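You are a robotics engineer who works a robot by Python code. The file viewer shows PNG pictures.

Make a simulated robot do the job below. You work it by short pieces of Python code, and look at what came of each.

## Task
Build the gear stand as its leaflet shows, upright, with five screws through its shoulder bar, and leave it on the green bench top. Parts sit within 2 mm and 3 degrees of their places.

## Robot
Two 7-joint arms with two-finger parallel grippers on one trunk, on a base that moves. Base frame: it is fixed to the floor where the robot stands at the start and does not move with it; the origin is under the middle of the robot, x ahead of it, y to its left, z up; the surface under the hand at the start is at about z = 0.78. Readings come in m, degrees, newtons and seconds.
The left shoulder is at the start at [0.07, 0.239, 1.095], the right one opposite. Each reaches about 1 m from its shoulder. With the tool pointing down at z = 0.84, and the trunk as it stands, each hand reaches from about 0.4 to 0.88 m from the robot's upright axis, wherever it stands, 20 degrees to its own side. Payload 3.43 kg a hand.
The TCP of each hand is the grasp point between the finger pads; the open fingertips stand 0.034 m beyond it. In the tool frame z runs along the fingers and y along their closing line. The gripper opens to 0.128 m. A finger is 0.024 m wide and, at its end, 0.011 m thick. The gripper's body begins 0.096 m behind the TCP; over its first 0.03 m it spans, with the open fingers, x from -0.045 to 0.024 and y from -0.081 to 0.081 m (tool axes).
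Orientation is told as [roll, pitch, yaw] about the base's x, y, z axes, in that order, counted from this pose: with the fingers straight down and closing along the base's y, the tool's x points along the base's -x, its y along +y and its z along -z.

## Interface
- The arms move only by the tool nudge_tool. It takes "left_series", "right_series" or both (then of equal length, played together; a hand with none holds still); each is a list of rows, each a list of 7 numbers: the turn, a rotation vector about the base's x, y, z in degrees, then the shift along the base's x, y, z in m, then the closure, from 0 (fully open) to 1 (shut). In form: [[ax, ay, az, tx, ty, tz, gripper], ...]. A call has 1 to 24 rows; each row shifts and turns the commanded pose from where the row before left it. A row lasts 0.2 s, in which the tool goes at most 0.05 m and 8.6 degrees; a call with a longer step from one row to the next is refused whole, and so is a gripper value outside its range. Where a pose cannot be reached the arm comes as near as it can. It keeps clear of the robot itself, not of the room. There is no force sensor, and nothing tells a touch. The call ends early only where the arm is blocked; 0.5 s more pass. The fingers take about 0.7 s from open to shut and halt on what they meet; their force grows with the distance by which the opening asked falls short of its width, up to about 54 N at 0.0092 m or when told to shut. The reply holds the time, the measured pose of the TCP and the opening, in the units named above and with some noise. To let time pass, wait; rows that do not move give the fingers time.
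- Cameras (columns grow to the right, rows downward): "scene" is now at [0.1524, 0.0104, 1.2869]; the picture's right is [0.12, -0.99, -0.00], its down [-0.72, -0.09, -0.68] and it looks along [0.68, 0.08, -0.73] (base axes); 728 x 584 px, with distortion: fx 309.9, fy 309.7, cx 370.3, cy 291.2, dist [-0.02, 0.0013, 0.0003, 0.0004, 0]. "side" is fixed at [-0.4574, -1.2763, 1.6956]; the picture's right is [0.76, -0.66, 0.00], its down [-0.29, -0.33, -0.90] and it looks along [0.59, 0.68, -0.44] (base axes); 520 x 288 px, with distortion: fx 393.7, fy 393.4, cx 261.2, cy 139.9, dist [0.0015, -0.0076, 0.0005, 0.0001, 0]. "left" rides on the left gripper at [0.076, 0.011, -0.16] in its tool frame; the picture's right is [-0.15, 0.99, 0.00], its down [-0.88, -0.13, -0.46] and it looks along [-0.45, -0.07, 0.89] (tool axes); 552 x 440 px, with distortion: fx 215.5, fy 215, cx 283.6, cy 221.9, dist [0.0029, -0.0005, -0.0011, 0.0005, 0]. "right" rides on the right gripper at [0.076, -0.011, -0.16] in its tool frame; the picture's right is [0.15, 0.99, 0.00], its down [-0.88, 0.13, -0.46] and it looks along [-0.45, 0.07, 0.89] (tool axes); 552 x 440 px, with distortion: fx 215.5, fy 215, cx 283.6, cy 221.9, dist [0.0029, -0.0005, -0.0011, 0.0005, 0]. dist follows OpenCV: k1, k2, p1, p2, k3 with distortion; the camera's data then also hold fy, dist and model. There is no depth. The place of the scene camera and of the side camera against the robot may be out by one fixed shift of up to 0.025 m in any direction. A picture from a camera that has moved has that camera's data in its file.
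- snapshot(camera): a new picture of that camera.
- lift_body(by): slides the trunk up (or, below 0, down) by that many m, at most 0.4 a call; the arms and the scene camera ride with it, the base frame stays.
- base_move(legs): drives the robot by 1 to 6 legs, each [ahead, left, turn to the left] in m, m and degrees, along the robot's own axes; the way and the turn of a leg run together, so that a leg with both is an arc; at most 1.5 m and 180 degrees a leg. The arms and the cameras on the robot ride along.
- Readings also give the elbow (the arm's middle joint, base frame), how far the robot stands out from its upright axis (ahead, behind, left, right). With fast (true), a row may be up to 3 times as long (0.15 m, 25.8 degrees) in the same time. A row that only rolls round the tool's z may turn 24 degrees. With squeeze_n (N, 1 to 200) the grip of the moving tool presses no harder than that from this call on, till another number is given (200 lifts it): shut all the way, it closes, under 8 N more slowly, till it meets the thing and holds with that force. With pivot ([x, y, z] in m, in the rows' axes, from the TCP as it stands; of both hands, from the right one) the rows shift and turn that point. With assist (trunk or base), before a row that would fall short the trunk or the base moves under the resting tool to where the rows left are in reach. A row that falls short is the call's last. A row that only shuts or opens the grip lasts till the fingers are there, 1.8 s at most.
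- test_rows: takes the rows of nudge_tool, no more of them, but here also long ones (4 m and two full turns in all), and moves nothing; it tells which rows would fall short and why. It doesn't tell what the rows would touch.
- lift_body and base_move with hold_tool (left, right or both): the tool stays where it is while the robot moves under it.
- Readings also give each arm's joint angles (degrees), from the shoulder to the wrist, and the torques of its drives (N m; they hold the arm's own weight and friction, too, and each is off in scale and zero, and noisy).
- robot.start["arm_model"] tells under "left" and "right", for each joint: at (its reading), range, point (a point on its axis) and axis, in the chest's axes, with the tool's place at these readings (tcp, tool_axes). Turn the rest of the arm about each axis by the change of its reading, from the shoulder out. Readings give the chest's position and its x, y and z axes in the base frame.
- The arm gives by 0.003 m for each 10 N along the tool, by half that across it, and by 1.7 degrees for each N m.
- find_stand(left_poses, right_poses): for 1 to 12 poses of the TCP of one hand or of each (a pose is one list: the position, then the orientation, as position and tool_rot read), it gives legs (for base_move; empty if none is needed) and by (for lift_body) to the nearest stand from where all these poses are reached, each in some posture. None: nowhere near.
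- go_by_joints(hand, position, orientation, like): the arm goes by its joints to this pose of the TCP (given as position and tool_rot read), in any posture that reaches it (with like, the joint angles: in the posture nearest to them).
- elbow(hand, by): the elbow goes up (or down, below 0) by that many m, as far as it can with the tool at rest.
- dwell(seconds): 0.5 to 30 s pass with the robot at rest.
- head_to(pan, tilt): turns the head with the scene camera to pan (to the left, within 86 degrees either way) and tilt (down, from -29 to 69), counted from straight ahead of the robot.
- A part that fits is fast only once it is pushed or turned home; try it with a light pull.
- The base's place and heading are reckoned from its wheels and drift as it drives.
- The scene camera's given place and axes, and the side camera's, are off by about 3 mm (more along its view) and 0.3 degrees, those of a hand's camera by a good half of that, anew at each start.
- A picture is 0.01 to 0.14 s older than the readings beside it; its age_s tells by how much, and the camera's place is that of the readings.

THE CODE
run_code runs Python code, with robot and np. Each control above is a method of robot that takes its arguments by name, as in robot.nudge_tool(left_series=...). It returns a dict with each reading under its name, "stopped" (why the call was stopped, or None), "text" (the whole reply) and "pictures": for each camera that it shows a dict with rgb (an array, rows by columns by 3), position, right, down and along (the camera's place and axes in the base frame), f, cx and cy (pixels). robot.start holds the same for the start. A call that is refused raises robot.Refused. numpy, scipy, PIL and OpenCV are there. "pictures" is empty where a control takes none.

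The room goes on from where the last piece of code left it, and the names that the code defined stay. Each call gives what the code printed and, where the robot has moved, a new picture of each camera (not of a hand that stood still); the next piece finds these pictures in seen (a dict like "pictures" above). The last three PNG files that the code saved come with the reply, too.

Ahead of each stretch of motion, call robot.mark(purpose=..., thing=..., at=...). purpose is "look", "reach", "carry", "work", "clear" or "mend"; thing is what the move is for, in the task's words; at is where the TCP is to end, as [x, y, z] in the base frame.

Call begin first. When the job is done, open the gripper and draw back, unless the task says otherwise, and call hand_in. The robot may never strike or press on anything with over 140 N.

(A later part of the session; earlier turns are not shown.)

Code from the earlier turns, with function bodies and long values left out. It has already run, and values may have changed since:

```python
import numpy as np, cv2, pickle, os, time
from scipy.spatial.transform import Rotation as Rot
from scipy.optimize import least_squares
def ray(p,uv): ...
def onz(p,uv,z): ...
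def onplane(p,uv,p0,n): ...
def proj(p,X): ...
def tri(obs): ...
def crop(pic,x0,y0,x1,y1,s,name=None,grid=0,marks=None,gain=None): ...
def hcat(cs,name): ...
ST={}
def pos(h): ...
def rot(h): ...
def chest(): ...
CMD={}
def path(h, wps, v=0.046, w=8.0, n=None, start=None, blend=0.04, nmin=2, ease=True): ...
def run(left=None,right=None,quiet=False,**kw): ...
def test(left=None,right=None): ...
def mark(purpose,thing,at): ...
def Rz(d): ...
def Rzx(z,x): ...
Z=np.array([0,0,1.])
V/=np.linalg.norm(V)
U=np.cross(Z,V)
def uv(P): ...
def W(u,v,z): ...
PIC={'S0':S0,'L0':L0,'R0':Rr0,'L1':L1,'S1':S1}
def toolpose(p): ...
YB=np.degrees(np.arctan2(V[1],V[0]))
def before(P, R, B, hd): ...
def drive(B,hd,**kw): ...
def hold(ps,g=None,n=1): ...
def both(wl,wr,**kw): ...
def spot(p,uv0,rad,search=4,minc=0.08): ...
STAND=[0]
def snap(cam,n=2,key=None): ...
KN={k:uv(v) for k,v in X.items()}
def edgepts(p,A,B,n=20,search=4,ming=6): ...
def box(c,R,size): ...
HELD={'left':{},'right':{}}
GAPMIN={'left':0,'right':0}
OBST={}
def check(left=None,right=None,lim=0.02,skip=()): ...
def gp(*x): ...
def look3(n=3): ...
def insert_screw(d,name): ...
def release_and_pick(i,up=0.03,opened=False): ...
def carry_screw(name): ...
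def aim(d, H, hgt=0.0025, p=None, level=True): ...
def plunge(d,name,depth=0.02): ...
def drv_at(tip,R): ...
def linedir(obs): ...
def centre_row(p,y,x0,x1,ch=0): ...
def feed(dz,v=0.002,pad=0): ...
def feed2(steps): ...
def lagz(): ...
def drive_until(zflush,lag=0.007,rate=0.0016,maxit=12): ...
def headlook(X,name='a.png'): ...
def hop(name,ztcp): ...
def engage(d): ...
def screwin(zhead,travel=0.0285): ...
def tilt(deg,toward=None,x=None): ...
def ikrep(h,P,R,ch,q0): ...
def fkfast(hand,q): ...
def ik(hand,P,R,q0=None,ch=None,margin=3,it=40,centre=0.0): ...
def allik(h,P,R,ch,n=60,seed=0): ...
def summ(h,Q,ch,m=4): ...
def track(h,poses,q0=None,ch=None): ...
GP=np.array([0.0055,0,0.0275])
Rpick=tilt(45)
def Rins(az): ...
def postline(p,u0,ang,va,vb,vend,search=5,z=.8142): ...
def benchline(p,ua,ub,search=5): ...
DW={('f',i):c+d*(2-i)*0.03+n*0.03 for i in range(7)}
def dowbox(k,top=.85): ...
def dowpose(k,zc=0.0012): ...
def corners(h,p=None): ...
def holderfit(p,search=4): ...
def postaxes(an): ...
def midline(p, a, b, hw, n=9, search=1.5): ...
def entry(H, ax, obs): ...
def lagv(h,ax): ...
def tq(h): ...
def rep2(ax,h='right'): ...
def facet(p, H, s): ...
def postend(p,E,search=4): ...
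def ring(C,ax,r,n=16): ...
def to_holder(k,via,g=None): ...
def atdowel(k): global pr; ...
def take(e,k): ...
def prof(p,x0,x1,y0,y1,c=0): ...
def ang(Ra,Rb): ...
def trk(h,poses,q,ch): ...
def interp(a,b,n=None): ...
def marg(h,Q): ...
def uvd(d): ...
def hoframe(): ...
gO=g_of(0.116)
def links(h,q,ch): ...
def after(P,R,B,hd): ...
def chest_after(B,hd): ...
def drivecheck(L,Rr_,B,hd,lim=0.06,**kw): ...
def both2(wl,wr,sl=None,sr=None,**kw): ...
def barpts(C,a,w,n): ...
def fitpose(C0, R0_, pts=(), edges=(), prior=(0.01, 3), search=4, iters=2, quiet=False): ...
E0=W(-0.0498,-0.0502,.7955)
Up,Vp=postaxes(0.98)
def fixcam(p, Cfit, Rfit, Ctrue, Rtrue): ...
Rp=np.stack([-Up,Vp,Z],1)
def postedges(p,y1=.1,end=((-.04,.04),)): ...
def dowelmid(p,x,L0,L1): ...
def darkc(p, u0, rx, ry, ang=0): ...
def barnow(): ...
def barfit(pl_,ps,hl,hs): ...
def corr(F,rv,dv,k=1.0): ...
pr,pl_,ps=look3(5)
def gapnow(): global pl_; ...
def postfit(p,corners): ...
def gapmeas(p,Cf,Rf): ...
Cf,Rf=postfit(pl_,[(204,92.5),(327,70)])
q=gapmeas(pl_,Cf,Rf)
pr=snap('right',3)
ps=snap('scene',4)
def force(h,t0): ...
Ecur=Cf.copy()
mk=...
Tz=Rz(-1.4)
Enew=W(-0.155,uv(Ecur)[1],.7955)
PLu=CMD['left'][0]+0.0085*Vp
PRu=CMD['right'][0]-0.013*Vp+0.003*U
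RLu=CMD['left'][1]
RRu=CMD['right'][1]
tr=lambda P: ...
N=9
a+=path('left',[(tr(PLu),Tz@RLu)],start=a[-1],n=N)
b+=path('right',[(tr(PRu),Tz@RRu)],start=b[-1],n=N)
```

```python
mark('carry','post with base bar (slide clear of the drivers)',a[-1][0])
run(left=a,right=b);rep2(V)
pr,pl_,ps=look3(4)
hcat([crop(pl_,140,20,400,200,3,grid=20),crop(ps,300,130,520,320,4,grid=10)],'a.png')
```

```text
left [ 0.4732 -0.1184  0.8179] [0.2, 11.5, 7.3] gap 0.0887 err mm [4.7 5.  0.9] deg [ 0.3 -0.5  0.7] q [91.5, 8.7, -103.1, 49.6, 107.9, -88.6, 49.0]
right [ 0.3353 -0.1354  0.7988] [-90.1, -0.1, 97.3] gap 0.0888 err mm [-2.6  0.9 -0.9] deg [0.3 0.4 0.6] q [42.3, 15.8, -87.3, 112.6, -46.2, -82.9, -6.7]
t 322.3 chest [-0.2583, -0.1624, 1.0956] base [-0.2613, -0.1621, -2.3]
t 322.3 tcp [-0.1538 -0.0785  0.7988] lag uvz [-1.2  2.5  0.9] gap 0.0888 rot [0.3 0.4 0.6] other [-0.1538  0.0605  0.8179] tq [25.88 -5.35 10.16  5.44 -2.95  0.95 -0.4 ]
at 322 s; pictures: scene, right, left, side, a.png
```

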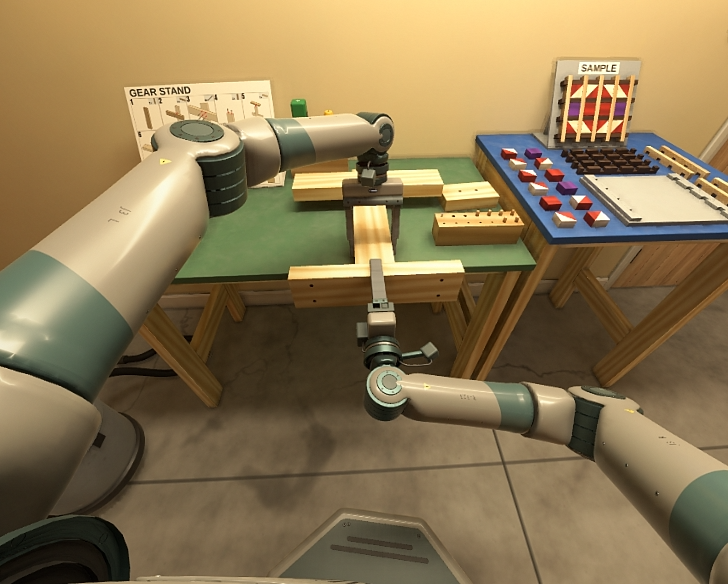

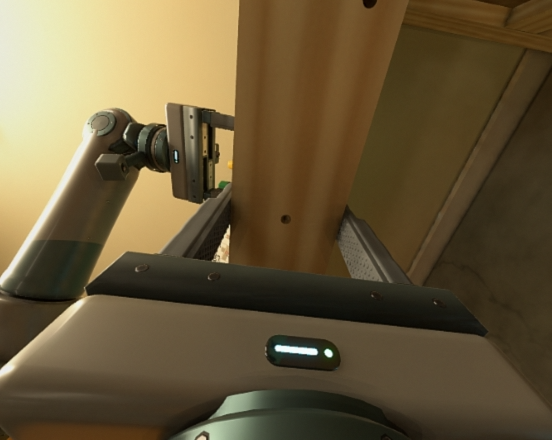

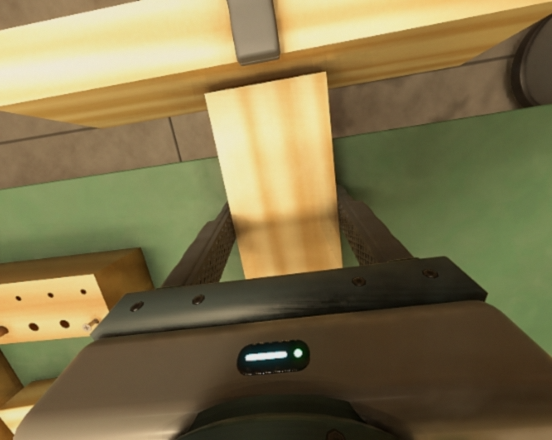

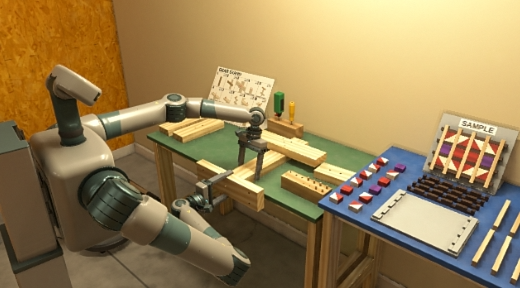

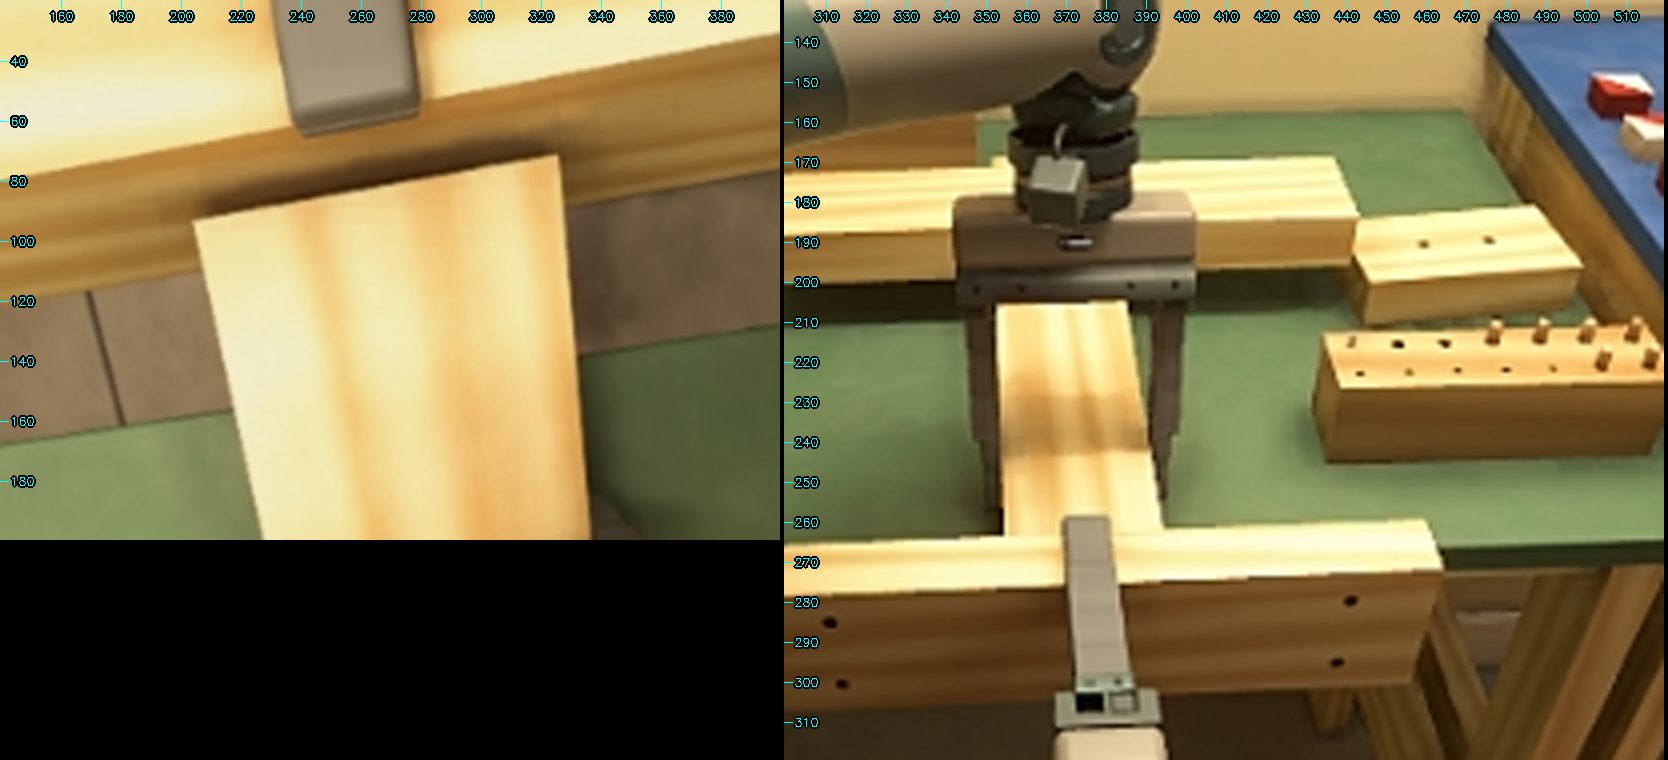

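```python
Up,Vp=postaxes(0.3);Rp=np.stack([-Up,Vp,Z],1)
Cf,Rf=postfit(pl_,[(205,93),(325.5,71)]);yaw=np.degrees(np.arctan2(Rf[:,1]@U,Rf[:,1]@V));print(uv(Cf),yaw)
E0=Cf.copy();E0[2]=.7955;Up,Vp=postaxes(yaw);Rp=np.stack([-Up,Vp,Z],1)
q=gapmeas(pl_,Cf,Rf)
def setassembly(E,yaw,gap=0):
    global E0,Up,Vp,Rp,YAW
    E0=np.array(E);YAW=yaw;Up,Vp=postaxes(yaw);Rp=np.stack([-Up,Vp,Z],1)
    OBST['post']=box(E0+0.242*Vp,Rp,[.089,.484,.038]);OBST['shoulder']=box(E0+0.341*Vp+0.038*Z,Rp,[.42,.089,.038]);OBST['basebar']=box(E0-(0.019+gap)*Vp,Rp,[.36,.038,.089])
    OBST.pop('pd1',0);OBST.pop('pd2',0)
setassembly(E0,yaw,0.005)
print(OBST['driver']() if callable(OBST['driver']) else OBST['driver'])
Psh=E0+0.341*Vp+0.058*Z;Ppush=E0-(0.043+0.034)*Vp
def Rdrv(t): return tilt(t)
Pd=W(0.042,0.4985,0.95);SCR=W(*DW['f',0])
ql=np.array(ST['left_joint angles']);qr=np.array(ST['right_joint angles'])
for ur,vr,hd in((-0.15,-0.56,-20),(-0.15,-0.58,-25),(-0.12,-0.55,-20),(-0.18,-0.55,-20),(-0.18,-0.55,-15),(-0.1,-0.58,-30)):
    c_=chest_after(W(ur,vr,0),YB+hd);print(ur,vr,hd)
    for nm,h,P,R,q0 in(('sh','left',Psh+0.05*V,Rzx(-Z,U),[88,10,-95,35,92,-86,-44]),('sh-','left',Psh+0.05*V,Rzx(-Z,-U),[88,10,-95,35,92,-86,136]),('drv45','left',Pd+0.05*Z,tilt(45),ql),('push','right',Ppush,Rzx(V,-U),qr),('ins','right',E0+(0.045-0.038-0.065-0.024)*V,Rins(80),qr),('pick','right',SCR-Rpick@GP,Rpick,[83,50,-90,90,51,-55,55])):
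        q,e=ik(h,P,R,np.array(q0,float),c_,margin=4,it=100);print('   ',nm,q.round(0),round(e,4),links(h,q,c_))
```

```text
fit shift(body) mm [0.4 0.  0.2] turn(body) deg [-0.05  0.06 -0.05] pts [] edges [(20, -0.0), (20, -0.01), (10, 0.0)]
[-0.1551 -0.0428  0.7957] 0.2511278671088908
gap by top edge 5.16 yaw 0.05 rms 3e-05
gap by low edge 5.88 20
(array([0.8821, 0.1301, 0.9415]), array([[ 0.1231,  0.9924,  0.    ],
       [-0.9924,  0.1231,  0.    ],
       [ 0.    ,  0.    ,  1.    ]]), array([0.023 , 0.024 , 0.0615]))
-0.15 -0.56 -20
    sh [  90.    7. -102.    6.  103.  -89.  -73.] 0.0271 [[-0.08, -0.0, 1.09], [-0.16, 0.32, 1.09]]
    sh- [  90.    7. -102.    6.  103.  -89.  107.] 0.0273 [[-0.08, -0.0, 1.09], [-0.16, 0.32, 1.09]]
    drv45 [ 100.   35. -105.   36.   83.  -50.   27.] 0.0 [[0.13, 0.01, 1.15], [0.04, 0.33, 1.17]]
    push [  33.    6. -100.  120.  -58.  -91.  -15.] 0.0 [[-0.49, -0.37, 0.73], [-0.16, -0.36, 0.8]]
    ins [  56.   25. -106.  128.  -36.  -44.  -11.] 0.0 [[-0.65, -0.33, 0.86], [-0.32, -0.29, 0.82]]
    pick [ 82.  17. -91. 103.  39. -72.  74.] 0.0 [[-0.63, -0.22, 1.04], [-0.33, -0.05, 1.03]]
-0.15 -0.58 -25
    sh [  92.   23. -103.   28.  102.  -85.  -61.] 0.0332 [[-0.01, 0.01, 1.1], [-0.15, 0.32, 1.09]]
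    sh- [  92.   23. -103.   28.  102.  -85.  119.] 0.0329 [[-0.01, 0.01, 1.1], [-0.15, 0.32, 1.09]]
    drv45 [ 100.   40. -104.   34.   84.  -50.   25.] 0.0 [[0.12, 0.0, 1.15], [0.04, 0.33, 1.17]]
    push [  35.    3. -100.  116.  -54.  -86.  -14.] 0.0 [[-0.49, -0.4, 0.74], [-0.16, -0.36, 0.8]]
    ins [  58.   20. -106.  122.  -34.  -38.   -9.] 0.0 [[-0.65, -0.36, 0.87], [-0.32, -0.29, 0.82]]
    pick [ 83.   9. -91.  94.  41. -68.  69.] 0.0 [[-0.61, -0.25, 1.04], [-0.33, -0.05, 1.03]]
-0.12 -0.55 -20
    sh [  90.    4. -100.    6.  101.  -89.  -71.] 0.0242 [[-0.07, -0.0, 1.09], [-0.17, 0.32, 1.09]]
    sh- [  90.    4. -100.    6.  101.  -89.  109.] 0.0243 [[-0.07, -0.0, 1.09], [-0.17, 0.32, 1.09]]
    drv45 [ 101.   35. -106.   42.   80.  -51.   34.] 0.0001 [[0.16, 0.01, 1.16], [0.04, 0.33, 1.17]]
    push [  33.   10. -100.  124.  -58.  -90.  -15.] 0.0 [[-0.49, -0.37, 0.73], [-0.16, -0.36, 0.8]]
    ins [  56.   30. -106.  130.  -38.  -41.   -9.] 0.0 [[-0.65, -0.34, 0.87], [-0.32, -0.29, 0.82]]
    pick [ 82.  21. -91. 105.  40. -71.  72.] 0.0 [[-0.62, -0.23, 1.04], [-0.33, -0.05, 1.03]]
-0.18 -0.55 -20
    sh [ 90.  11. -94.  10.  94. -89. -71.] 0.0029 [[-0.08, 0.02, 1.09], [-0.15, 0.34, 1.09]]
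    sh- [ 90.  11. -94.  10.  94. -89. 109.] 0.0029 [[-0.08, 0.02, 1.09], [-0.15, 0.34, 1.09]]
    drv45 [ 101.   40. -105.   42.   82.  -50.   29.] 0.0 [[0.14, 0.01, 1.15], [0.04, 0.33, 1.17]]
    push [  32.    2. -101.  118.  -59.  -93.  -16.] 0.0001 [[-0.49, -0.36, 0.73], [-0.16, -0.36, 0.8]]
    ins [  54.   21. -107.  128.  -35.  -48.  -13.] 0.0 [[-0.66, -0.3, 0.85], [-0.32, -0.29, 0.82]]
    pick [ 82.  14. -91. 104.  38. -75.  76.] 0.0001 [[-0.64, -0.2, 1.04], [-0.33, -0.05, 1.03]]
-0.18 -0.55 -15
    sh [  90.    4. -104.    6.  106.  -88.  -73.] 0.0358 [[-0.08, -0.01, 1.09], [-0.15, 0.32, 1.09]]
    sh- [  90.    4. -105.    6.  106.  -88.  107.] 0.036 [[-0.08, -0.01, 1.09], [-0.15, 0.32, 1.09]]
    drv45 [  99.   29. -103.   30.   86.  -49.   21.] 0.0 [[0.1, -0.0, 1.15], [0.04, 0.33, 1.17]]
    push [  31.    4. -100.  120.  -60.  -96.  -17.] 0.0 [[-0.49, -0.34, 0.73], [-0.16, -0.36, 0.8]]
    ins [  53.   25. -106.  131.  -36.  -51.  -13.] 0.0 [[-0.66, -0.28, 0.85], [-0.32, -0.29, 0.82]]
    pick [ 82.  20. -91. 108.  38. -77.  79.] 0.0 [[-0.65, -0.18, 1.04], [-0.33, -0.05, 1.03]]
-0.1 -0.58 -30
    sh [ 89.  13. -96.   6.  96. -89. -74.] 0.0138 [[-0.09, -0.0, 1.09], [-0.19, 0.32, 1.08]]
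    sh- [ 89.  13. -96.   6.  96. -89. 106.] 0.0139 [[-0.09, -0.0, 1.09], [-0.19, 0.32, 1.08]]
    drv45 [ 103.   46. -108.   43.   78.  -51.   35.] 0.0 [[0.16, 0.02, 1.16], [0.04, 0.33, 1.17]]
    push [  37.    6. -100.  118.  -52.  -81.  -12.] 0.0 [[-0.48, -0.43, 0.75], [-0.16, -0.36, 0.8]]
    ins [  60.   22. -105.  121.  -36.  -30.   -5.] 0.0002 [[-0.63, -0.41, 0.89], [-0.32, -0.29, 0.82]]
    pick [ 83.   8. -91.  90.  44. -62.  62.] 0.0 [[-0.58, -0.29, 1.04], [-0.33, -0.05, 1.03]]
at 322 s; pictures: none, as the robot has not moved
```

```python
BX=W(-0.16,-0.515,0);hdX=YB-20
def Rside(t,sx=1): return Rz(YAW)@Rzx(-U*np.sin(np.radians(t))-Z*np.cos(np.radians(t)),sx*U)
Rsh=Rside(25,1);Psh=E0+0.341*Vp+(0.854-0.7955)*Z
Rpu=Rz(YAW)@Rins(88);CN=np.array([.0115,0,.0335]);Ppu=E0-0.0432*Vp-Rpu@CN
HELD['right'].clear();GAPMIN['right']=0;GAPMIN['left']=0
PL=CMD['left'][0]+0.003*Vp+0.004*U;PR=CMD['right'][0]-0.002*Vp
sl=(CMD['left'][0],CMD['left'][1],gO);sr=(CMD['right'][0],CMD['right'][1],gO)
pl,pr_=both2([(PL+0.06*Z,),before(Psh+0.10*Z+0.03*U-0.02*V,Rsh,BX,hdX)],[(PR-0.055*Vp,),before(Ppu-0.04*V,Rpu,BX,hdX)+(1,)],sl,sr,blend=0.02)
pl=[sl]+pl;pr_=[sr]+pr_
check(left=pl,right=pr_,lim=0.03,frm=1);test(left=pl,right=pr_);QL=track('left',pl);QR=track('right',pr_)
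drivecheck(pl[-1],pr_[-1],BX,hdX,lim=0.05)
cX=chest_after(BX,hdX)
for P in(Psh,Psh+0.05*V): print(ikrep('left',P,Rsh,cX,QL[-1]))
print(ikrep('right',Ppu,Rpu,cX,QR[-1]))
```

```text
rows 15 near: r.tip+1/basebar 8@3, r.fin+1/basebar 9@1, l.tip+1/bench 10@1, l.tip-1/bench 10@1, l.tip+1/post 10@1, l.fin+1/post 10@1, l.tip-1/post 14@2, r.tip-1/basebar 17@3, l.fin-1/post 17@1, r.fin-1/basebar 18@1
every row is in reach
left max err 0.0002 at 1 end [ 95.  46. -87.  74. 108. -79. -42.] min [  91.    7. -103.   47.  103.  -93.  -42.] max [ 98.  46. -87.  77. 110. -78.  48.] step 11.0
right max err 0.0002 at 1 end [  48.   29. -110.  134.  -52.  -47.   -3.] min [  39.   16. -110.  111.  -52.  -87.   -9.] max [ 48.  29. -87. 134. -46. -47.  -3.] step 5.0
rows 12 near: r.tip+1/basebar 39@11, r.tip-1/basebar 39@11
[ 87.  42. -89.  68. 106. -71. -47.] 0.0000 elbow [0.17 0.04 1.08] wrist(robot) [ 0.72  0.38 -0.02]
[ 87.  34. -88.  50. 108. -75. -57.] 0.0000 elbow [0.12 0.05 1.08] wrist(robot) [ 0.77  0.4  -0.02]
[  51.   28. -108.  130.  -50.  -44.    1.] 0.0000 elbow [-0.67 -0.31  0.84] wrist(robot) [ 0.28 -0.09 -0.29]
at 322 s; pictures: scene, side
```

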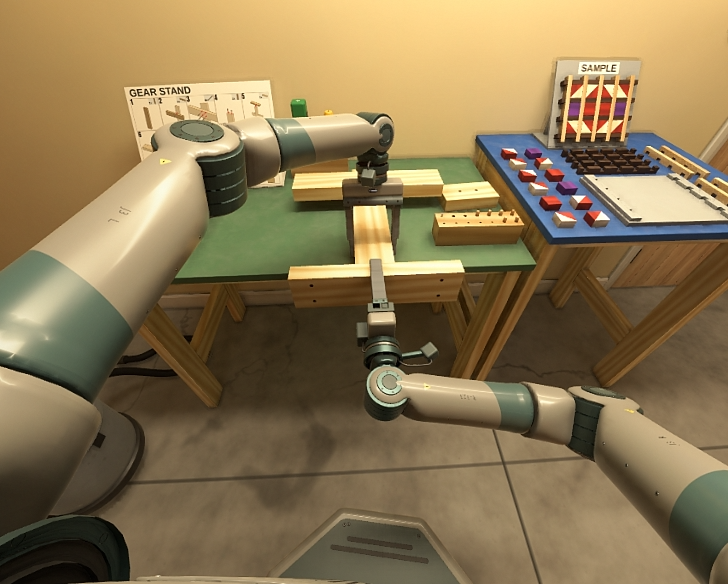

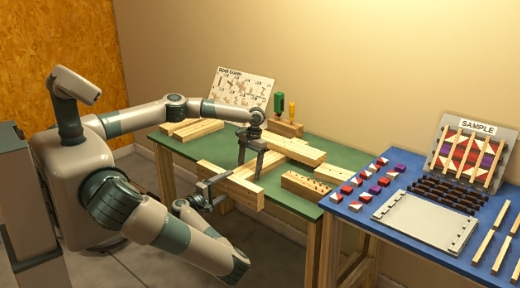

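```python
BX=W(-0.16,-0.535,0)
pl,pr_=both2([(PL+0.06*Z,),before(Psh+0.10*Z+0.03*U-0.02*V,Rsh,BX,hdX)],[(PR-0.06*Vp,),before(Ppu-0.04*V,Rpu,BX,hdX)+(1,)],sl,sr,blend=0.02)
pl=[sl]+pl;pr_=[sr]+pr_
res=check(left=pl,right=pr_,lim=0.015,frm=1);assert min(v[0] for v in res.values())>0.005
mark('reach','shoulder bar (to brace the post)',Psh)
run(left=pl,right=pr_)
ps=snap('scene',4);PIC['pre6']=ps['raw']
drive(BX,hdX);STAND[0]=6
pr,pl_,ps=look3(4)
S5=np.array([E0+Rp@[x,0.341+y,.057] for x,y in((0,0),(.025,.025),(.025,-.025),(-.025,.025),(-.025,-.025))])
hcat([crop(pl_,130,60,430,300,3,marks=proj(pl_,S5),grid=20),crop(ps,170,170,470,420,3,marks=proj(ps,S5),grid=20,gain=.8)],'a.png')
```

```text
rows 15 near: r.tip+1/basebar 9@3, r.fin+1/basebar 9@1, l.tip+1/bench 10@1, l.tip-1/bench 10@1, l.tip+1/post 10@1, l.fin+1/post 10@1, l.tip-1/post 14@2
left [0.5021 0.1216 0.9548] [-0.1, -25.0, -71.8] gap 0.116 err mm [-0.3  1.8  0.8] deg [-0.   0.1  0.2] q [94.9, 44.7, -86.4, 69.2, 108.4, -79.9, -45.1]
right [ 0.104  -0.0574  0.7954] [-88.5, 1.5, 153.0] gap 0.0 err mm [ 2.5  0.5 -0.6] deg [-0.1 -0.   0. ] q [49.4, 28.4, -108.7, 132.2, -50.4, -45.0, -2.1]
t 326.9 chest [-0.2588, -0.1606, 1.095] base [-0.2613, -0.1621, -2.3]
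left [ 0.6835 -0.058   0.9539] [-0.1, -25.2, -82.2] gap 0.116 err mm [0. 0. 0.] deg [0. 0. 0.] q [94.9, 44.7, -86.4, 69.2, 108.4, -79.9, -45.1]
right [ 0.26   -0.1606  0.7945] [-88.5, 1.6, 142.5] gap 0.0 err mm [0. 0. 0.] deg [0. 0. 0.] q [49.4, 28.3, -108.7, 132.3, -50.4, -45.1, -2.1]
t 329.0 chest [-0.1162, -0.1988, 1.0955] base [-0.119, -0.1977, -13.0]
base uv [-0.1601 -0.537   0.    ]
at 329 s; pictures: scene, right, left, side, a.png
```

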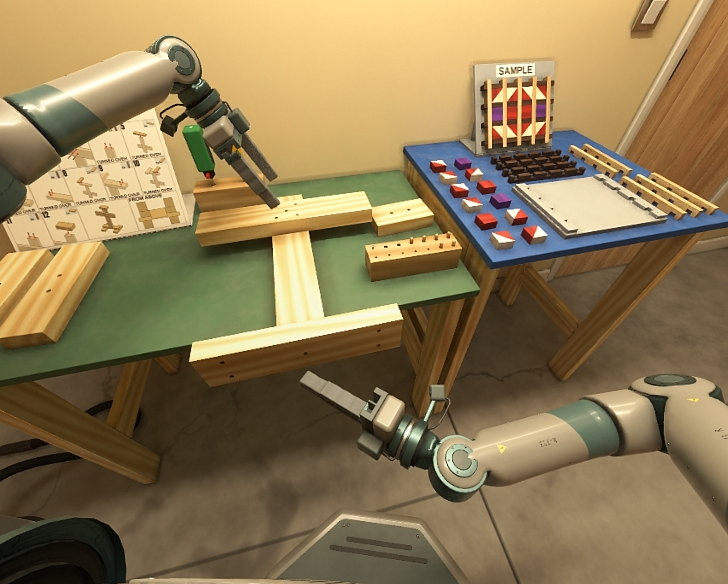

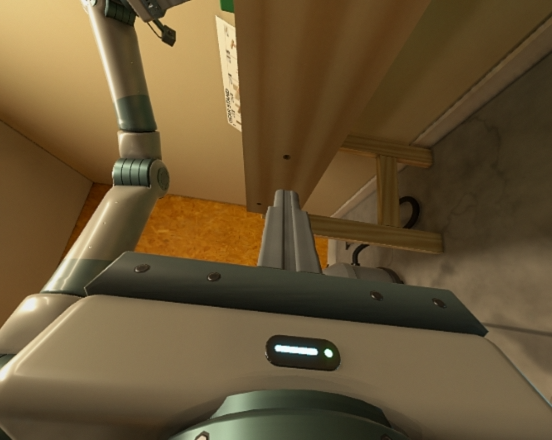

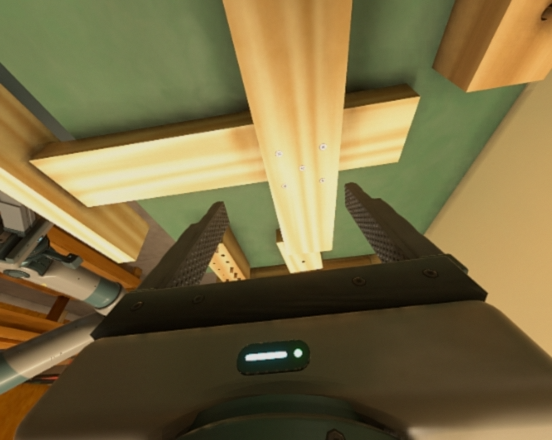

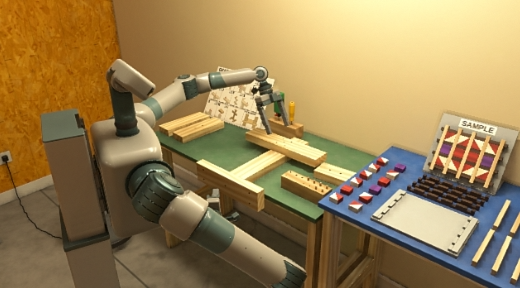

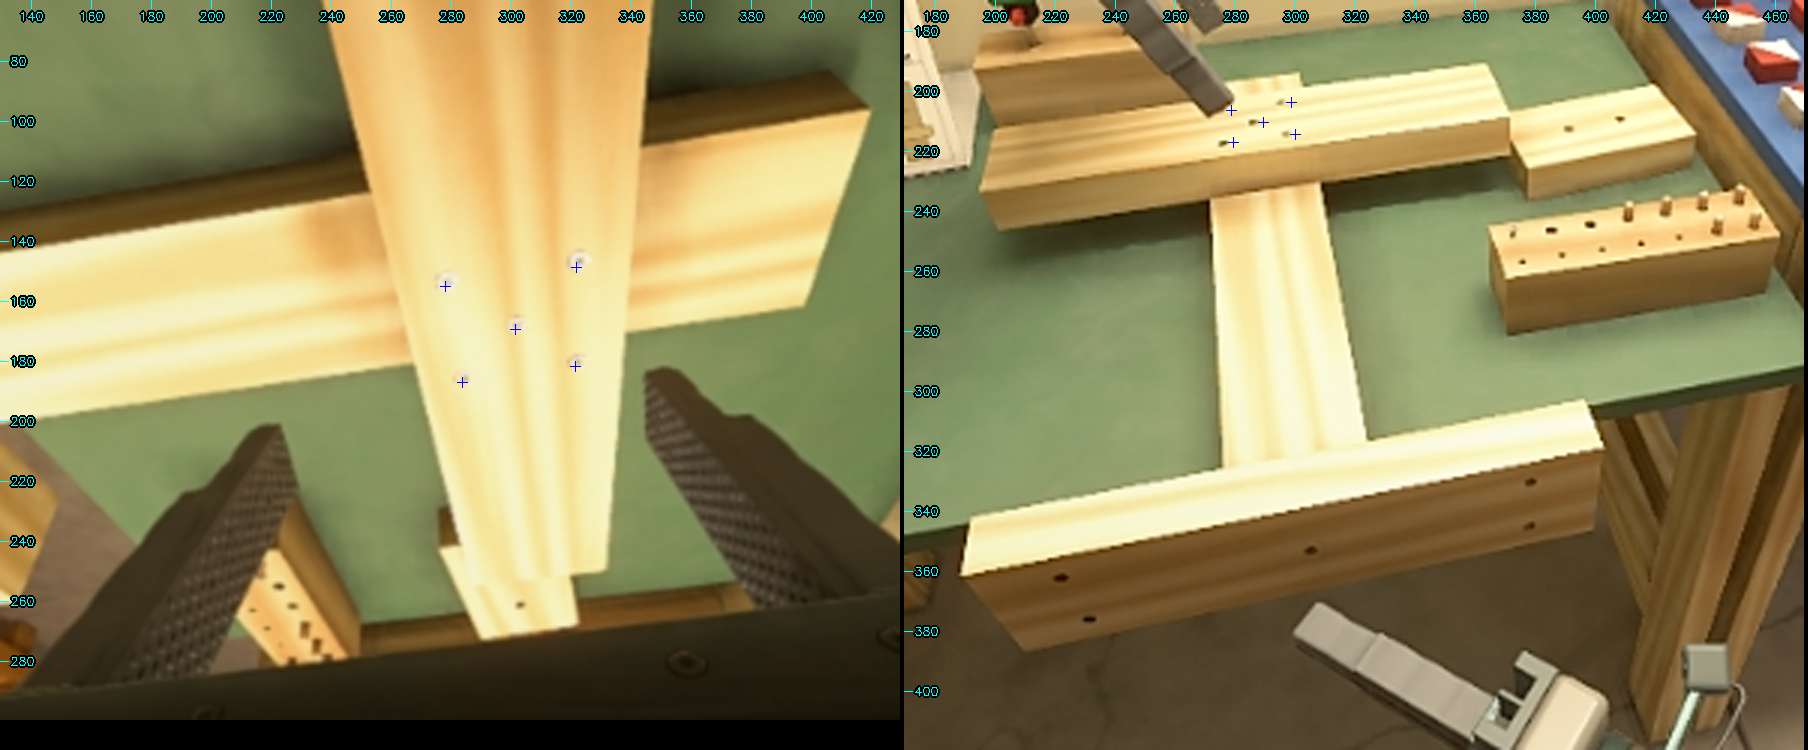

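```python
BH=np.array([[s*.135,-.038,t*.024] for s in(-1,1) for t in(1,-1)]+[[0,-.038,0]])
def fit2d(p,pts,edges,E,yaw,search=4,free=(0,1,2)):
    # planar pose (u, v, yaw) of a body from points and edges at known heights
    x=np.zeros(3);fr=list(free)
    def pose(y):
        xx=np.zeros(3);xx[fr]=y;u_,v_=postaxes(yaw+xx[2]*100);return E+xx[0]*U+xx[1]*V,np.stack([-u_,v_,Z],1),yaw+xx[2]*100
    y=np.zeros(len(fr))
    for it in range(2):
        C,R,_=pose(y);Ed=[]
        for A,B in edges:
            u=edgepts(p,C+R@A,C+R@B,16,search if it==0 else 2)
            if len(u): Ed.append((np.array(A),np.array(B),ray(p,u)))
        def f(y):
            C,R,_=pose(y);r=[(proj(p,C+R@m)-u)/.15 for m,u in pts]
            for A,B,ds in Ed:
                nn=np.cross(C+R@A-p['position'],C+R@B-p['position']);r.append(ds@nn/np.linalg.norm(nn)*p['f']/.5)
            return np.concatenate(r+[y/.02])
        s=least_squares(f,y,x_scale=1e-3,loss='soft_l1');y=s.x
    C,R,yw=pose(y);return C,yw,float(np.sqrt(np.mean(s.fun**2)))
SHE=[([-.2,.2965,.057],[-.08,.2965,.057]),([.06,.2965,.057],[.2,.2965,.057]),([.08,.3855,.057],[.2,.3855,.057]),([-.21,.305,.057],[-.21,.38,.057]),([.21,.305,.057],[.21,.38,.057]),([-.0445,.05,.019],[-.0445,.22,.019]),([.0445,.05,.019],[.0445,.22,.019])]
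BTE=[([-.17,0,.0445],[-.06,0,.0445]),([.06,0,.0445],[.17,0,.0445]),([-.17,-.038,.0445],[.17,-.038,.0445])]
def scenegap(ps,Eg,yaw,gap0=0,holes=(0,1,2,3)):
    Cs,ys,e1=fit2d(ps,[],SHE,Eg,yaw,search=5);u_,v_=postaxes(ys);R=np.stack([-u_,v_,Z],1);Eb=Cs-gap0*v_
    pts=[(BH[i],darkc(ps,spot(ps,proj(ps,Eb+R@BH[i]),2,4) if spot(ps,proj(ps,Eb+R@BH[i]),2,4) is not None else proj(ps,Eb+R@BH[i]),2.3,1.5,-8)) for i in holes]
    Cb,yb,e2=fit2d(ps,pts,[],Eb,ys);Ce,ye,e3=fit2d(ps,[],BTE,Cb,yb,free=(1,2))
    print('post',uv(Cs).round(4),round(ys,2),'| base by holes',uv(Cb).round(4),round(yb,2),'gap',round((Cs-Cb)@v_*1e3,2),'| by edges',round(ye,2),round((Cs-Ce)@v_*1e3,2),np.round([e1,e2,e3],1));return Cs,ys,Cb
Cs,ys,Cb_=scenegap(ps,E0+0.005*U,YAW,0.005)
benchline(ps,0.08,0.4,5);benchline(ps,-0.52,-0.36,5)
LE=[([-.15,.2965,.057],[.15,.2965,.057]),([-.15,.3855,.057],[.15,.3855,.057]),([-.0445,.05,.019],[-.0445,.27,.019]),([.0445,.05,.019],[.0445,.27,.019]),([-.04,.484,.019],[.04,.484,.019])]
Cl,yl,e=fit2d(pl_,[],LE,E0,YAW);print('left',uv(Cl),yl,e)
u=darkc(pr,(286.5,157),3.2,2);print(u,uv(onplane(pr,u,Cb_-0.038*Vp,Vp)),uv(tri([(pr,u),(ps,darkc(ps,(305.4,353),2.3,1.5))])[0]))
```

```text
post [-0.1492 -0.0407  0.7955] 0.63 | base by holes [-0.1493 -0.049   0.7955] 0.54 gap 8.3 | by edges 0.53 8.29 [0.2 1.7 0.2]
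scene bench edge v at u=0 -0.0025 ang 0.31 38 4.596283035480863e-05
scene bench edge v at u=0 -0.0025 ang 0.19 40 6.959475605020028e-05
left [-0.1548 -0.0423  0.7955] 0.559435999082985 1.0200577785361504
[286.1828 156.7108] [-0.1525 -0.087   0.7994] [-0.1507 -0.0875  0.7986]
at 329 s; pictures: none, as the robot has not moved
```

```python
setassembly(Cl,0.56,0.005)
Rsh=Rside(25,1);Psh=E0+0.341*Vp+(0.8545-0.7955)*Z
Rpu=Rz(YAW)@Rins(88);Ppu=W(-0.1525,-0.087,0.7985)-Rpu@CN
pl=hold(path('left',[(Psh+0.05*Z+0.015*U,Rsh),(Psh,)],v=0.03,blend=0.02),None,1)+[(Psh,Rsh,1)]
pr_=path('right',[(Ppu-0.002*Vp,Rpu)],v=0.012)
res=check(left=pl[:-1],right=pr_,lim=0.02);test(left=pl,right=pr_)
assert min(v[0] for k,v in res.items() if k[0][0]=='l')>0.002
run(left=pl,right=pr_);GAPMIN['left']=0.089
T0L=tq('left');T0R=tq('right')
pr,pl_,ps=look3(4)
hcat([crop(pl_,0,60,200,300,4,grid=20,gain=.7),crop(pr,230,140,350,260,6,grid=20,gain=.6)],'a.png')
```

```text
rows 7 near: r.tip-1/basebar 3@4, r.tip+1/basebar 3@4, l.tip+1/post 4@5, l.tip-1/post 4@5, l.tip+1/shoulder 12@3, l.tip-1/shoulder 13@3, l.fin-1/shoulder 13@4, l.fin+1/shoulder 14@4
every row is in reach
left [ 0.7105 -0.0871  0.8543] [0.1, -24.8, -82.2] gap 0.0888 err mm [ 1.1 -0.1 -0.2] deg [ 0.2 -0.1  0.3] q [86.6, 39.3, -86.7, 62.2, 105.4, -72.7, -49.3]
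right [ 0.2955 -0.154   0.7988] [-88.6, 1.6, 142.6] gap 0.0 err mm [ 0.3  1.  -0.2] deg [-0.1 -0.2  0. ] q [52.2, 27.0, -106.5, 128.7, -47.9, -42.4, 0.4]
t 331.6 chest [-0.1159, -0.1987, 1.0951] base [-0.119, -0.1977, -13.0]
at 332 s; pictures: scene, right, left, side, a.png
```

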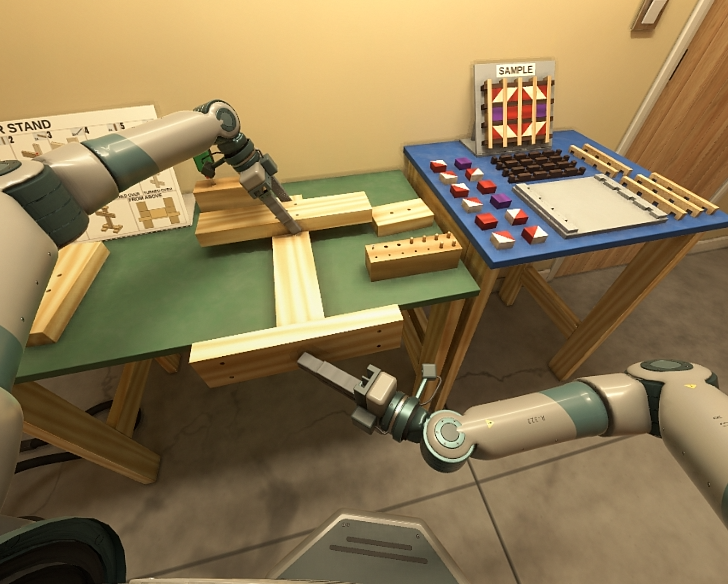

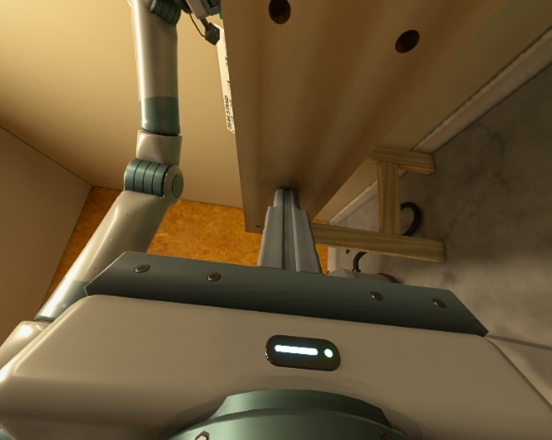

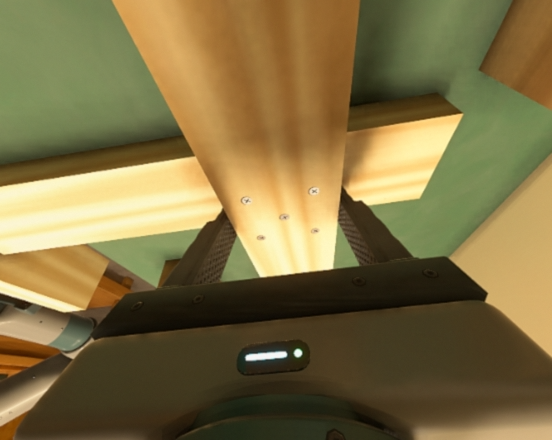

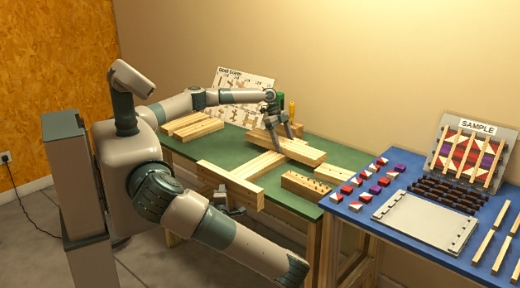

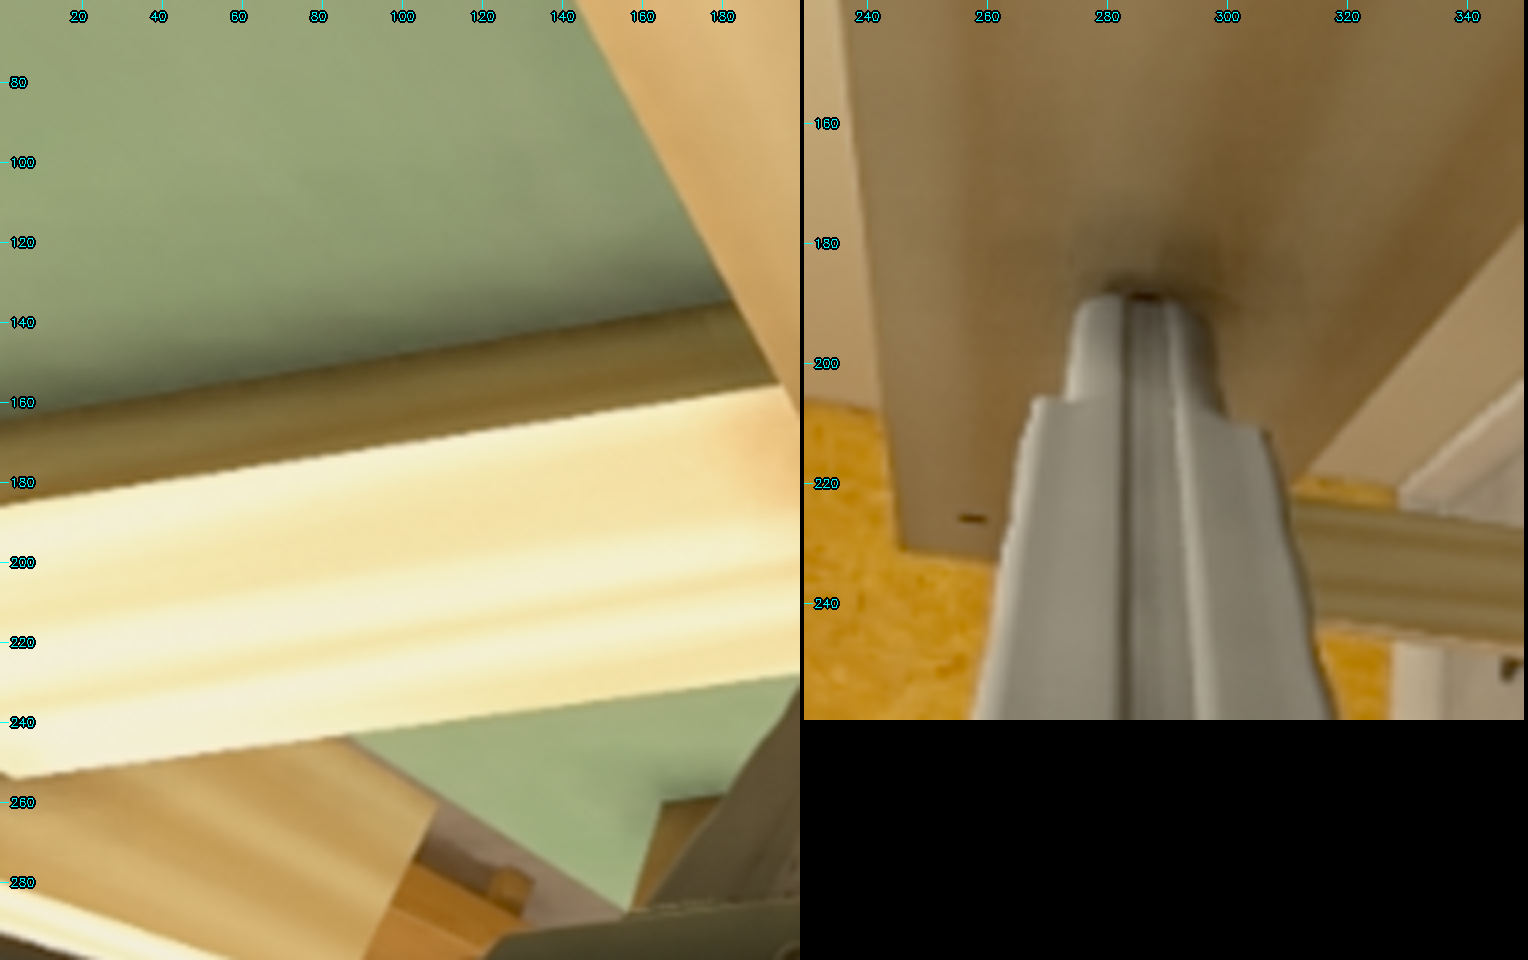

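```python
def gapL(p):
    C,y,e=fit2d(p,[],[([-.15,.2965,.057],[-.03,.2965,.057]),([-.15,.3855,.057],[-.03,.3855,.057]),([-.0445,.05,.019],[-.0445,.24,.019]),([.0445,.02,.019],[.0445,.22,.019])],E0+GOFF[0],YAW,search=6)
    u_,v_=postaxes(y);R=np.stack([-u_,v_,Z],1)
    e_=edgepts(p,C+R@[.1,-.002,.0445],C+R@[.175,-.002,.0445],14,5);X=(onz(p,e_,C[2]+.0445)-C)@R;print('left cam: post',uv(C).round(4),round(y,2),'gap',round(-np.median(X[:,1])*1e3,2),len(X))
GOFF=[np.zeros(3)]
gapL(pl_);Cs,ys,Cb_=scenegap(ps,Cs,ys,0.008)
PL1=CMD['left'][0].copy();PR1=CMD['right'][0].copy()
mark('work','base bar (press home)',PR1+0.007*Vp)
run(**both([(PL1-0.018*Vp,)],[(PR1+0.025*Vp-0.004*U,)],v=0.005),quiet=True);rep2(Vp)
print('F right',force('right',T0R),'left',force('left',T0L),ST['left_finger_gap'],ST['left_tool_rot'])
pr,pl_,ps=look3(4);GOFF[0]=(pos('left')-Psh)*[1,1,0]
gapL(pl_);Cs,ys,Cb_=scenegap(ps,Cs,ys,0.006)
```

```text
left cam: post [-0.154  -0.0422  0.7955] 0.7 gap 6.53 14
post [-0.1494 -0.0423  0.7955] 0.67 | base by holes [-0.1494 -0.0504  0.7955] 0.63 gap 8.08 | by edges 0.57 8.03 [0.3 1.7 0.2]
t 333.4 tcp [-0.1707 -0.1181  0.7963] lag uvz [-1.5 22.5  2.7] gap 0.0 rot [-0.   0.6  2.7] other [-0.1485  0.2953  0.8589] tq [ 32.98   4.73  24.4  -11.98  -0.55  -9.67   0.12]
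F right (array([ 1.7, 54.8,  1.8]), array([ 0.23, -0.03, -0.27])) left (array([ -0.2, -55.5,  -0.6]), array([0.25, 0.04, 0.22])) 0.0887 [1.3, -24.9, -82.1]
left cam: post [-0.1536 -0.0468  0.7955] 0.64 gap 0.87 13
post [-0.1496 -0.0366  0.7955] 1.35 | base by holes [-0.1497 -0.0439  0.7955] 0.91 gap 7.29 | by edges 1.2 16.16 [ 1.1 10.9  0.3]
at 333 s; pictures: scene, left, side
```

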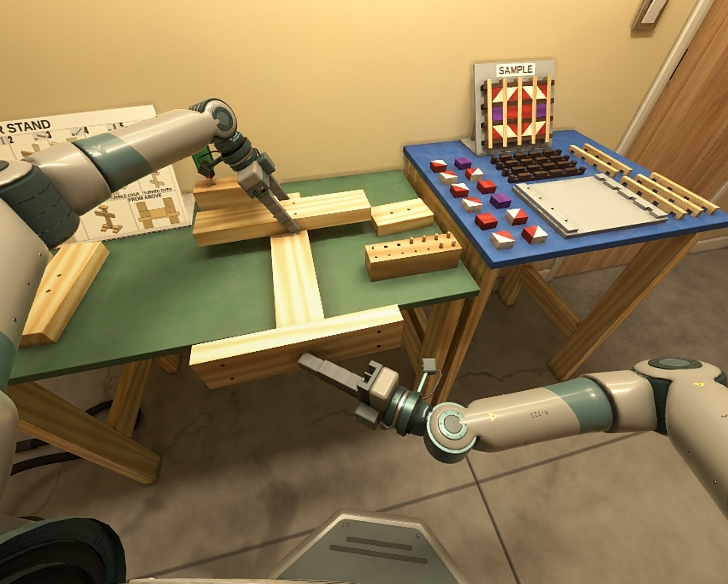

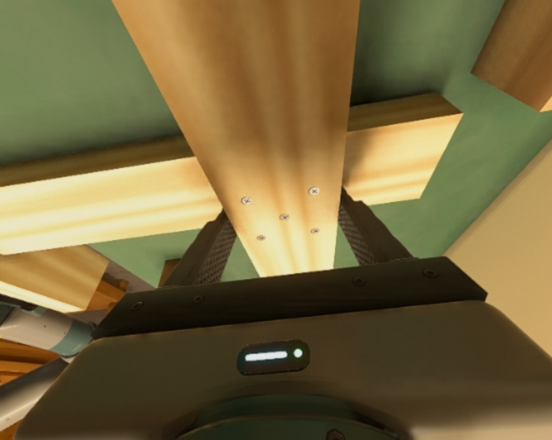

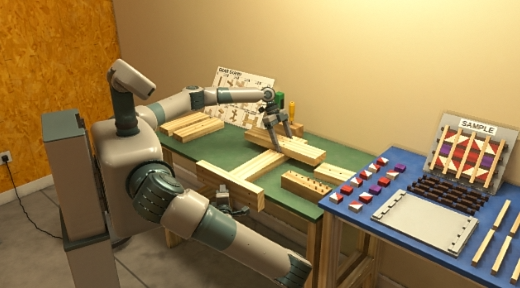

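```python
LE2=[([-.15,.2965,.057],[-.03,.2965,.057]),([-.15,.3855,.057],[-.03,.3855,.057]),([-.0445,.05,.019],[-.0445,.24,.019]),([.0445,.02,.019],[.0445,.22,.019]),([-.04,.484,.019],[.03,.484,.019]),([-.0445,.4,.019],[-.0445,.48,.019]),([.08,.2965,.057],[.2,.2965,.057]),([.08,.3855,.057],[.2,.3855,.057])]
def gapL(p):
    P,R=toolpose(p);T=R@Rsh.T;C0=P+T@(E0-Psh);R0_=T@Rp
    C,R=fitpose(C0,R0_,edges=[(p,a,b,16) for a,b in LE2],prior=(.003,.3),search=4,quiet=True)
    out=[]
    for zz,x0,x1 in((.0445,.1,.175),):
        e_=edgepts(p,C+R@[x0,-.002,zz],C+R@[x1,-.002,zz],14,5);X=(onplane(p,e_,C+R[:,2]*zz,R[:,2])-C)@R;out.append(round(-np.median(X[:,1])*1e3,2))
    print('left cam: post',uv(C).round(4),'pitch',np.degrees(np.arcsin(R[2,1])).round(2),'gap',out,'edge px',np.polyval(np.polyfit(e_[:,0],e_[:,1],1),[10,50]).round(2));return C,R
gapL(pl_)
crop(pl_,0,230,130,330,8,'a.png',grid=10,gain=.7)
```

```text
left cam: post [-0.1524 -0.044   0.7969] pitch 0.51 gap [np.float64(3.57)] edge px [282.48 297.74]
at 333 s; pictures: a.png
```

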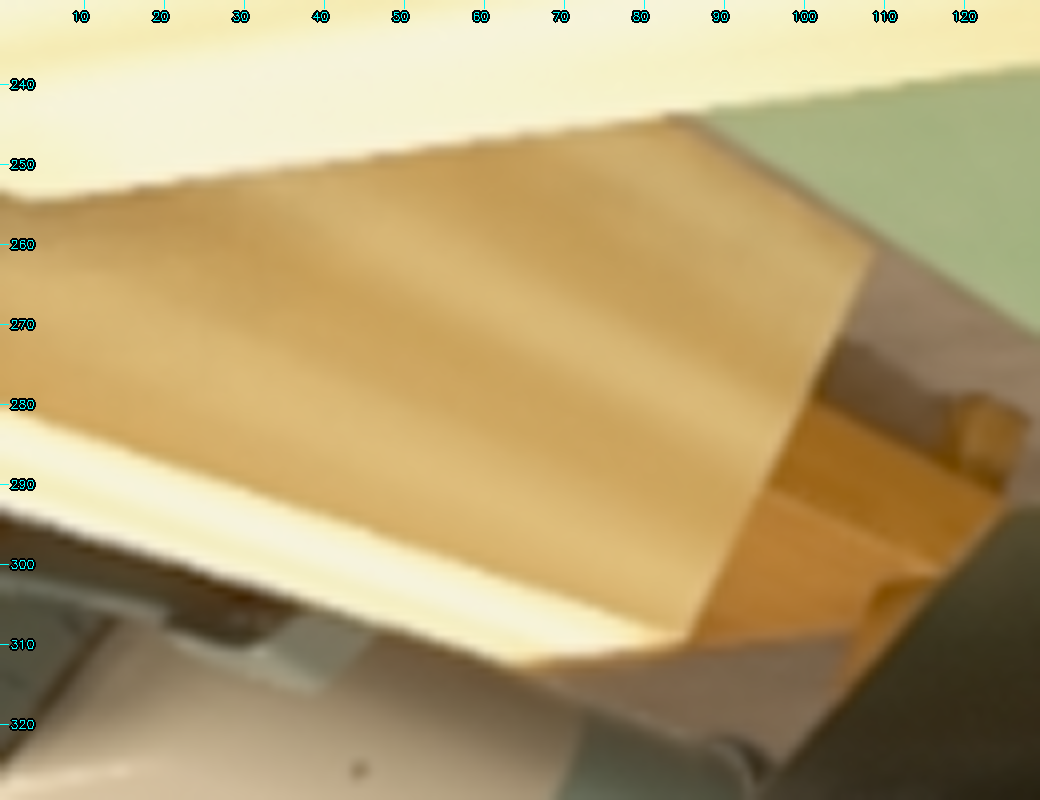

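```python
plA=pl_
er=Rot.from_matrix(rot('left')@Rsh.T).as_rotvec();print(uvd(np.degrees(er)))
RL2=Rot.from_rotvec(-1.2*er).as_matrix()@Rsh
run(**both([(CMD['left'][0]-0.006*Vp-0.005*Z,RL2)],[(CMD['right'][0]+0.009*Vp-0.001*U,)],v=0.004),quiet=True);rep2(Vp)
print('F right',force('right',T0R),'left',force('left',T0L),ST['left_finger_gap'],ST['left_tool_rot'],tq('left'))
pr,pl_,ps=look3(4);gapL(pl_);Cs,ys,Cb_=scenegap(ps,E0+0.005*U,0.7,0.003)
hcat([crop(p,0,235,120,320,7,grid=10,gain=.7) for p in(plA,pl_)],'a.png')
```

```text
[-1.1773  0.1148  0.8683]
STOPPED: stopped in row 4 (left hand): the arm was blocked; the commanded pose is now the measured one | clock: 334.7
left_position: [0.7064, -0.0837, 0.8537]
left_tool_rot: [0.2, -24.9, -81.6]
left_finger_gap: 0.0888
left_joint angles: [87.5, 40.4, -88.1, 64.0, 106.1, -71.9, -48.1]
left_joint torques: [32.17, 0.12, 14.44, 2.87, 1.37, 0.63, 0.15]
left_elbow: [0.395, 0.1888, 1.077]
right_position: [0.3012, -0.1583, 0.7996]
right_tool_rot: [-88.3, 0.7, 146.8]
right_finger_gap: 0.0
right_joint angles: [53.6, 28.7, -104.8, 127.8, -47.2, -35.4, 2.8]
right_joint torques: [18.21, -1.27, 7.18, 5.42, -0.42, -0.32, 0.08]
right_elbow: [0.1548, -0.6882, 0.8525]
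left joints allow a turn about the tool's z of:
left [ 0.7064 -0.0837  0.8537] [0.2, -24.9, -81.6] gap 0.0888 err mm [20.8  6.4  4.2] deg [ 0.4 -1.5  1.9] q [87.5, 40.4, -88.1, 64.0, 106.1, -71.9, -48.1]
right [ 0.3012 -0.1583  0.7996] [-88.3, 0.7, 146.8] gap 0.0 err mm [-28.3  -2.8   0.6] deg [0.2 0.7 4.2] q [53.6, 28.7, -104.8, 127.8, -47.2, -35.4, 2.8]
t 334.7 chest [-0.116, -0.1984, 1.0901] base [-0.1192, -0.1976, -13.0]
t 334.7 tcp [-0.1723 -0.1151  0.7996] lag uvz [-0.7 28.4 -0.6] gap 0.0 rot [0.2 0.7 4.2] other [-0.1478  0.2962  0.8537] tq [18.21 -1.27  7.18  5.42 -0.42 -0.32  0.08]
F right (array([1.7, 3.7, 0.4]), array([ 0.3 , -0.14, -0.02])) left (array([0.1, 0.4, 6.4]), array([ 0.04,  0.09, -0.09])) 0.0888 [0.2, -24.9, -81.6] [32.17  0.12 14.44  2.87  1.37  0.63  0.15]
left cam: post [-0.1537 -0.0456  0.7977] pitch -0.4 gap [np.float64(-1.55)] edge px [279.35 296.01]
post [-0.1498 -0.0452  0.7955] 1.48 | base by holes [-0.1496 -0.0482  0.7955] 1.43 gap 2.98 | by edges 1.36 2.82 [0.3 1.7 0.2]
at 335 s; pictures: scene, left, side, a.png
```

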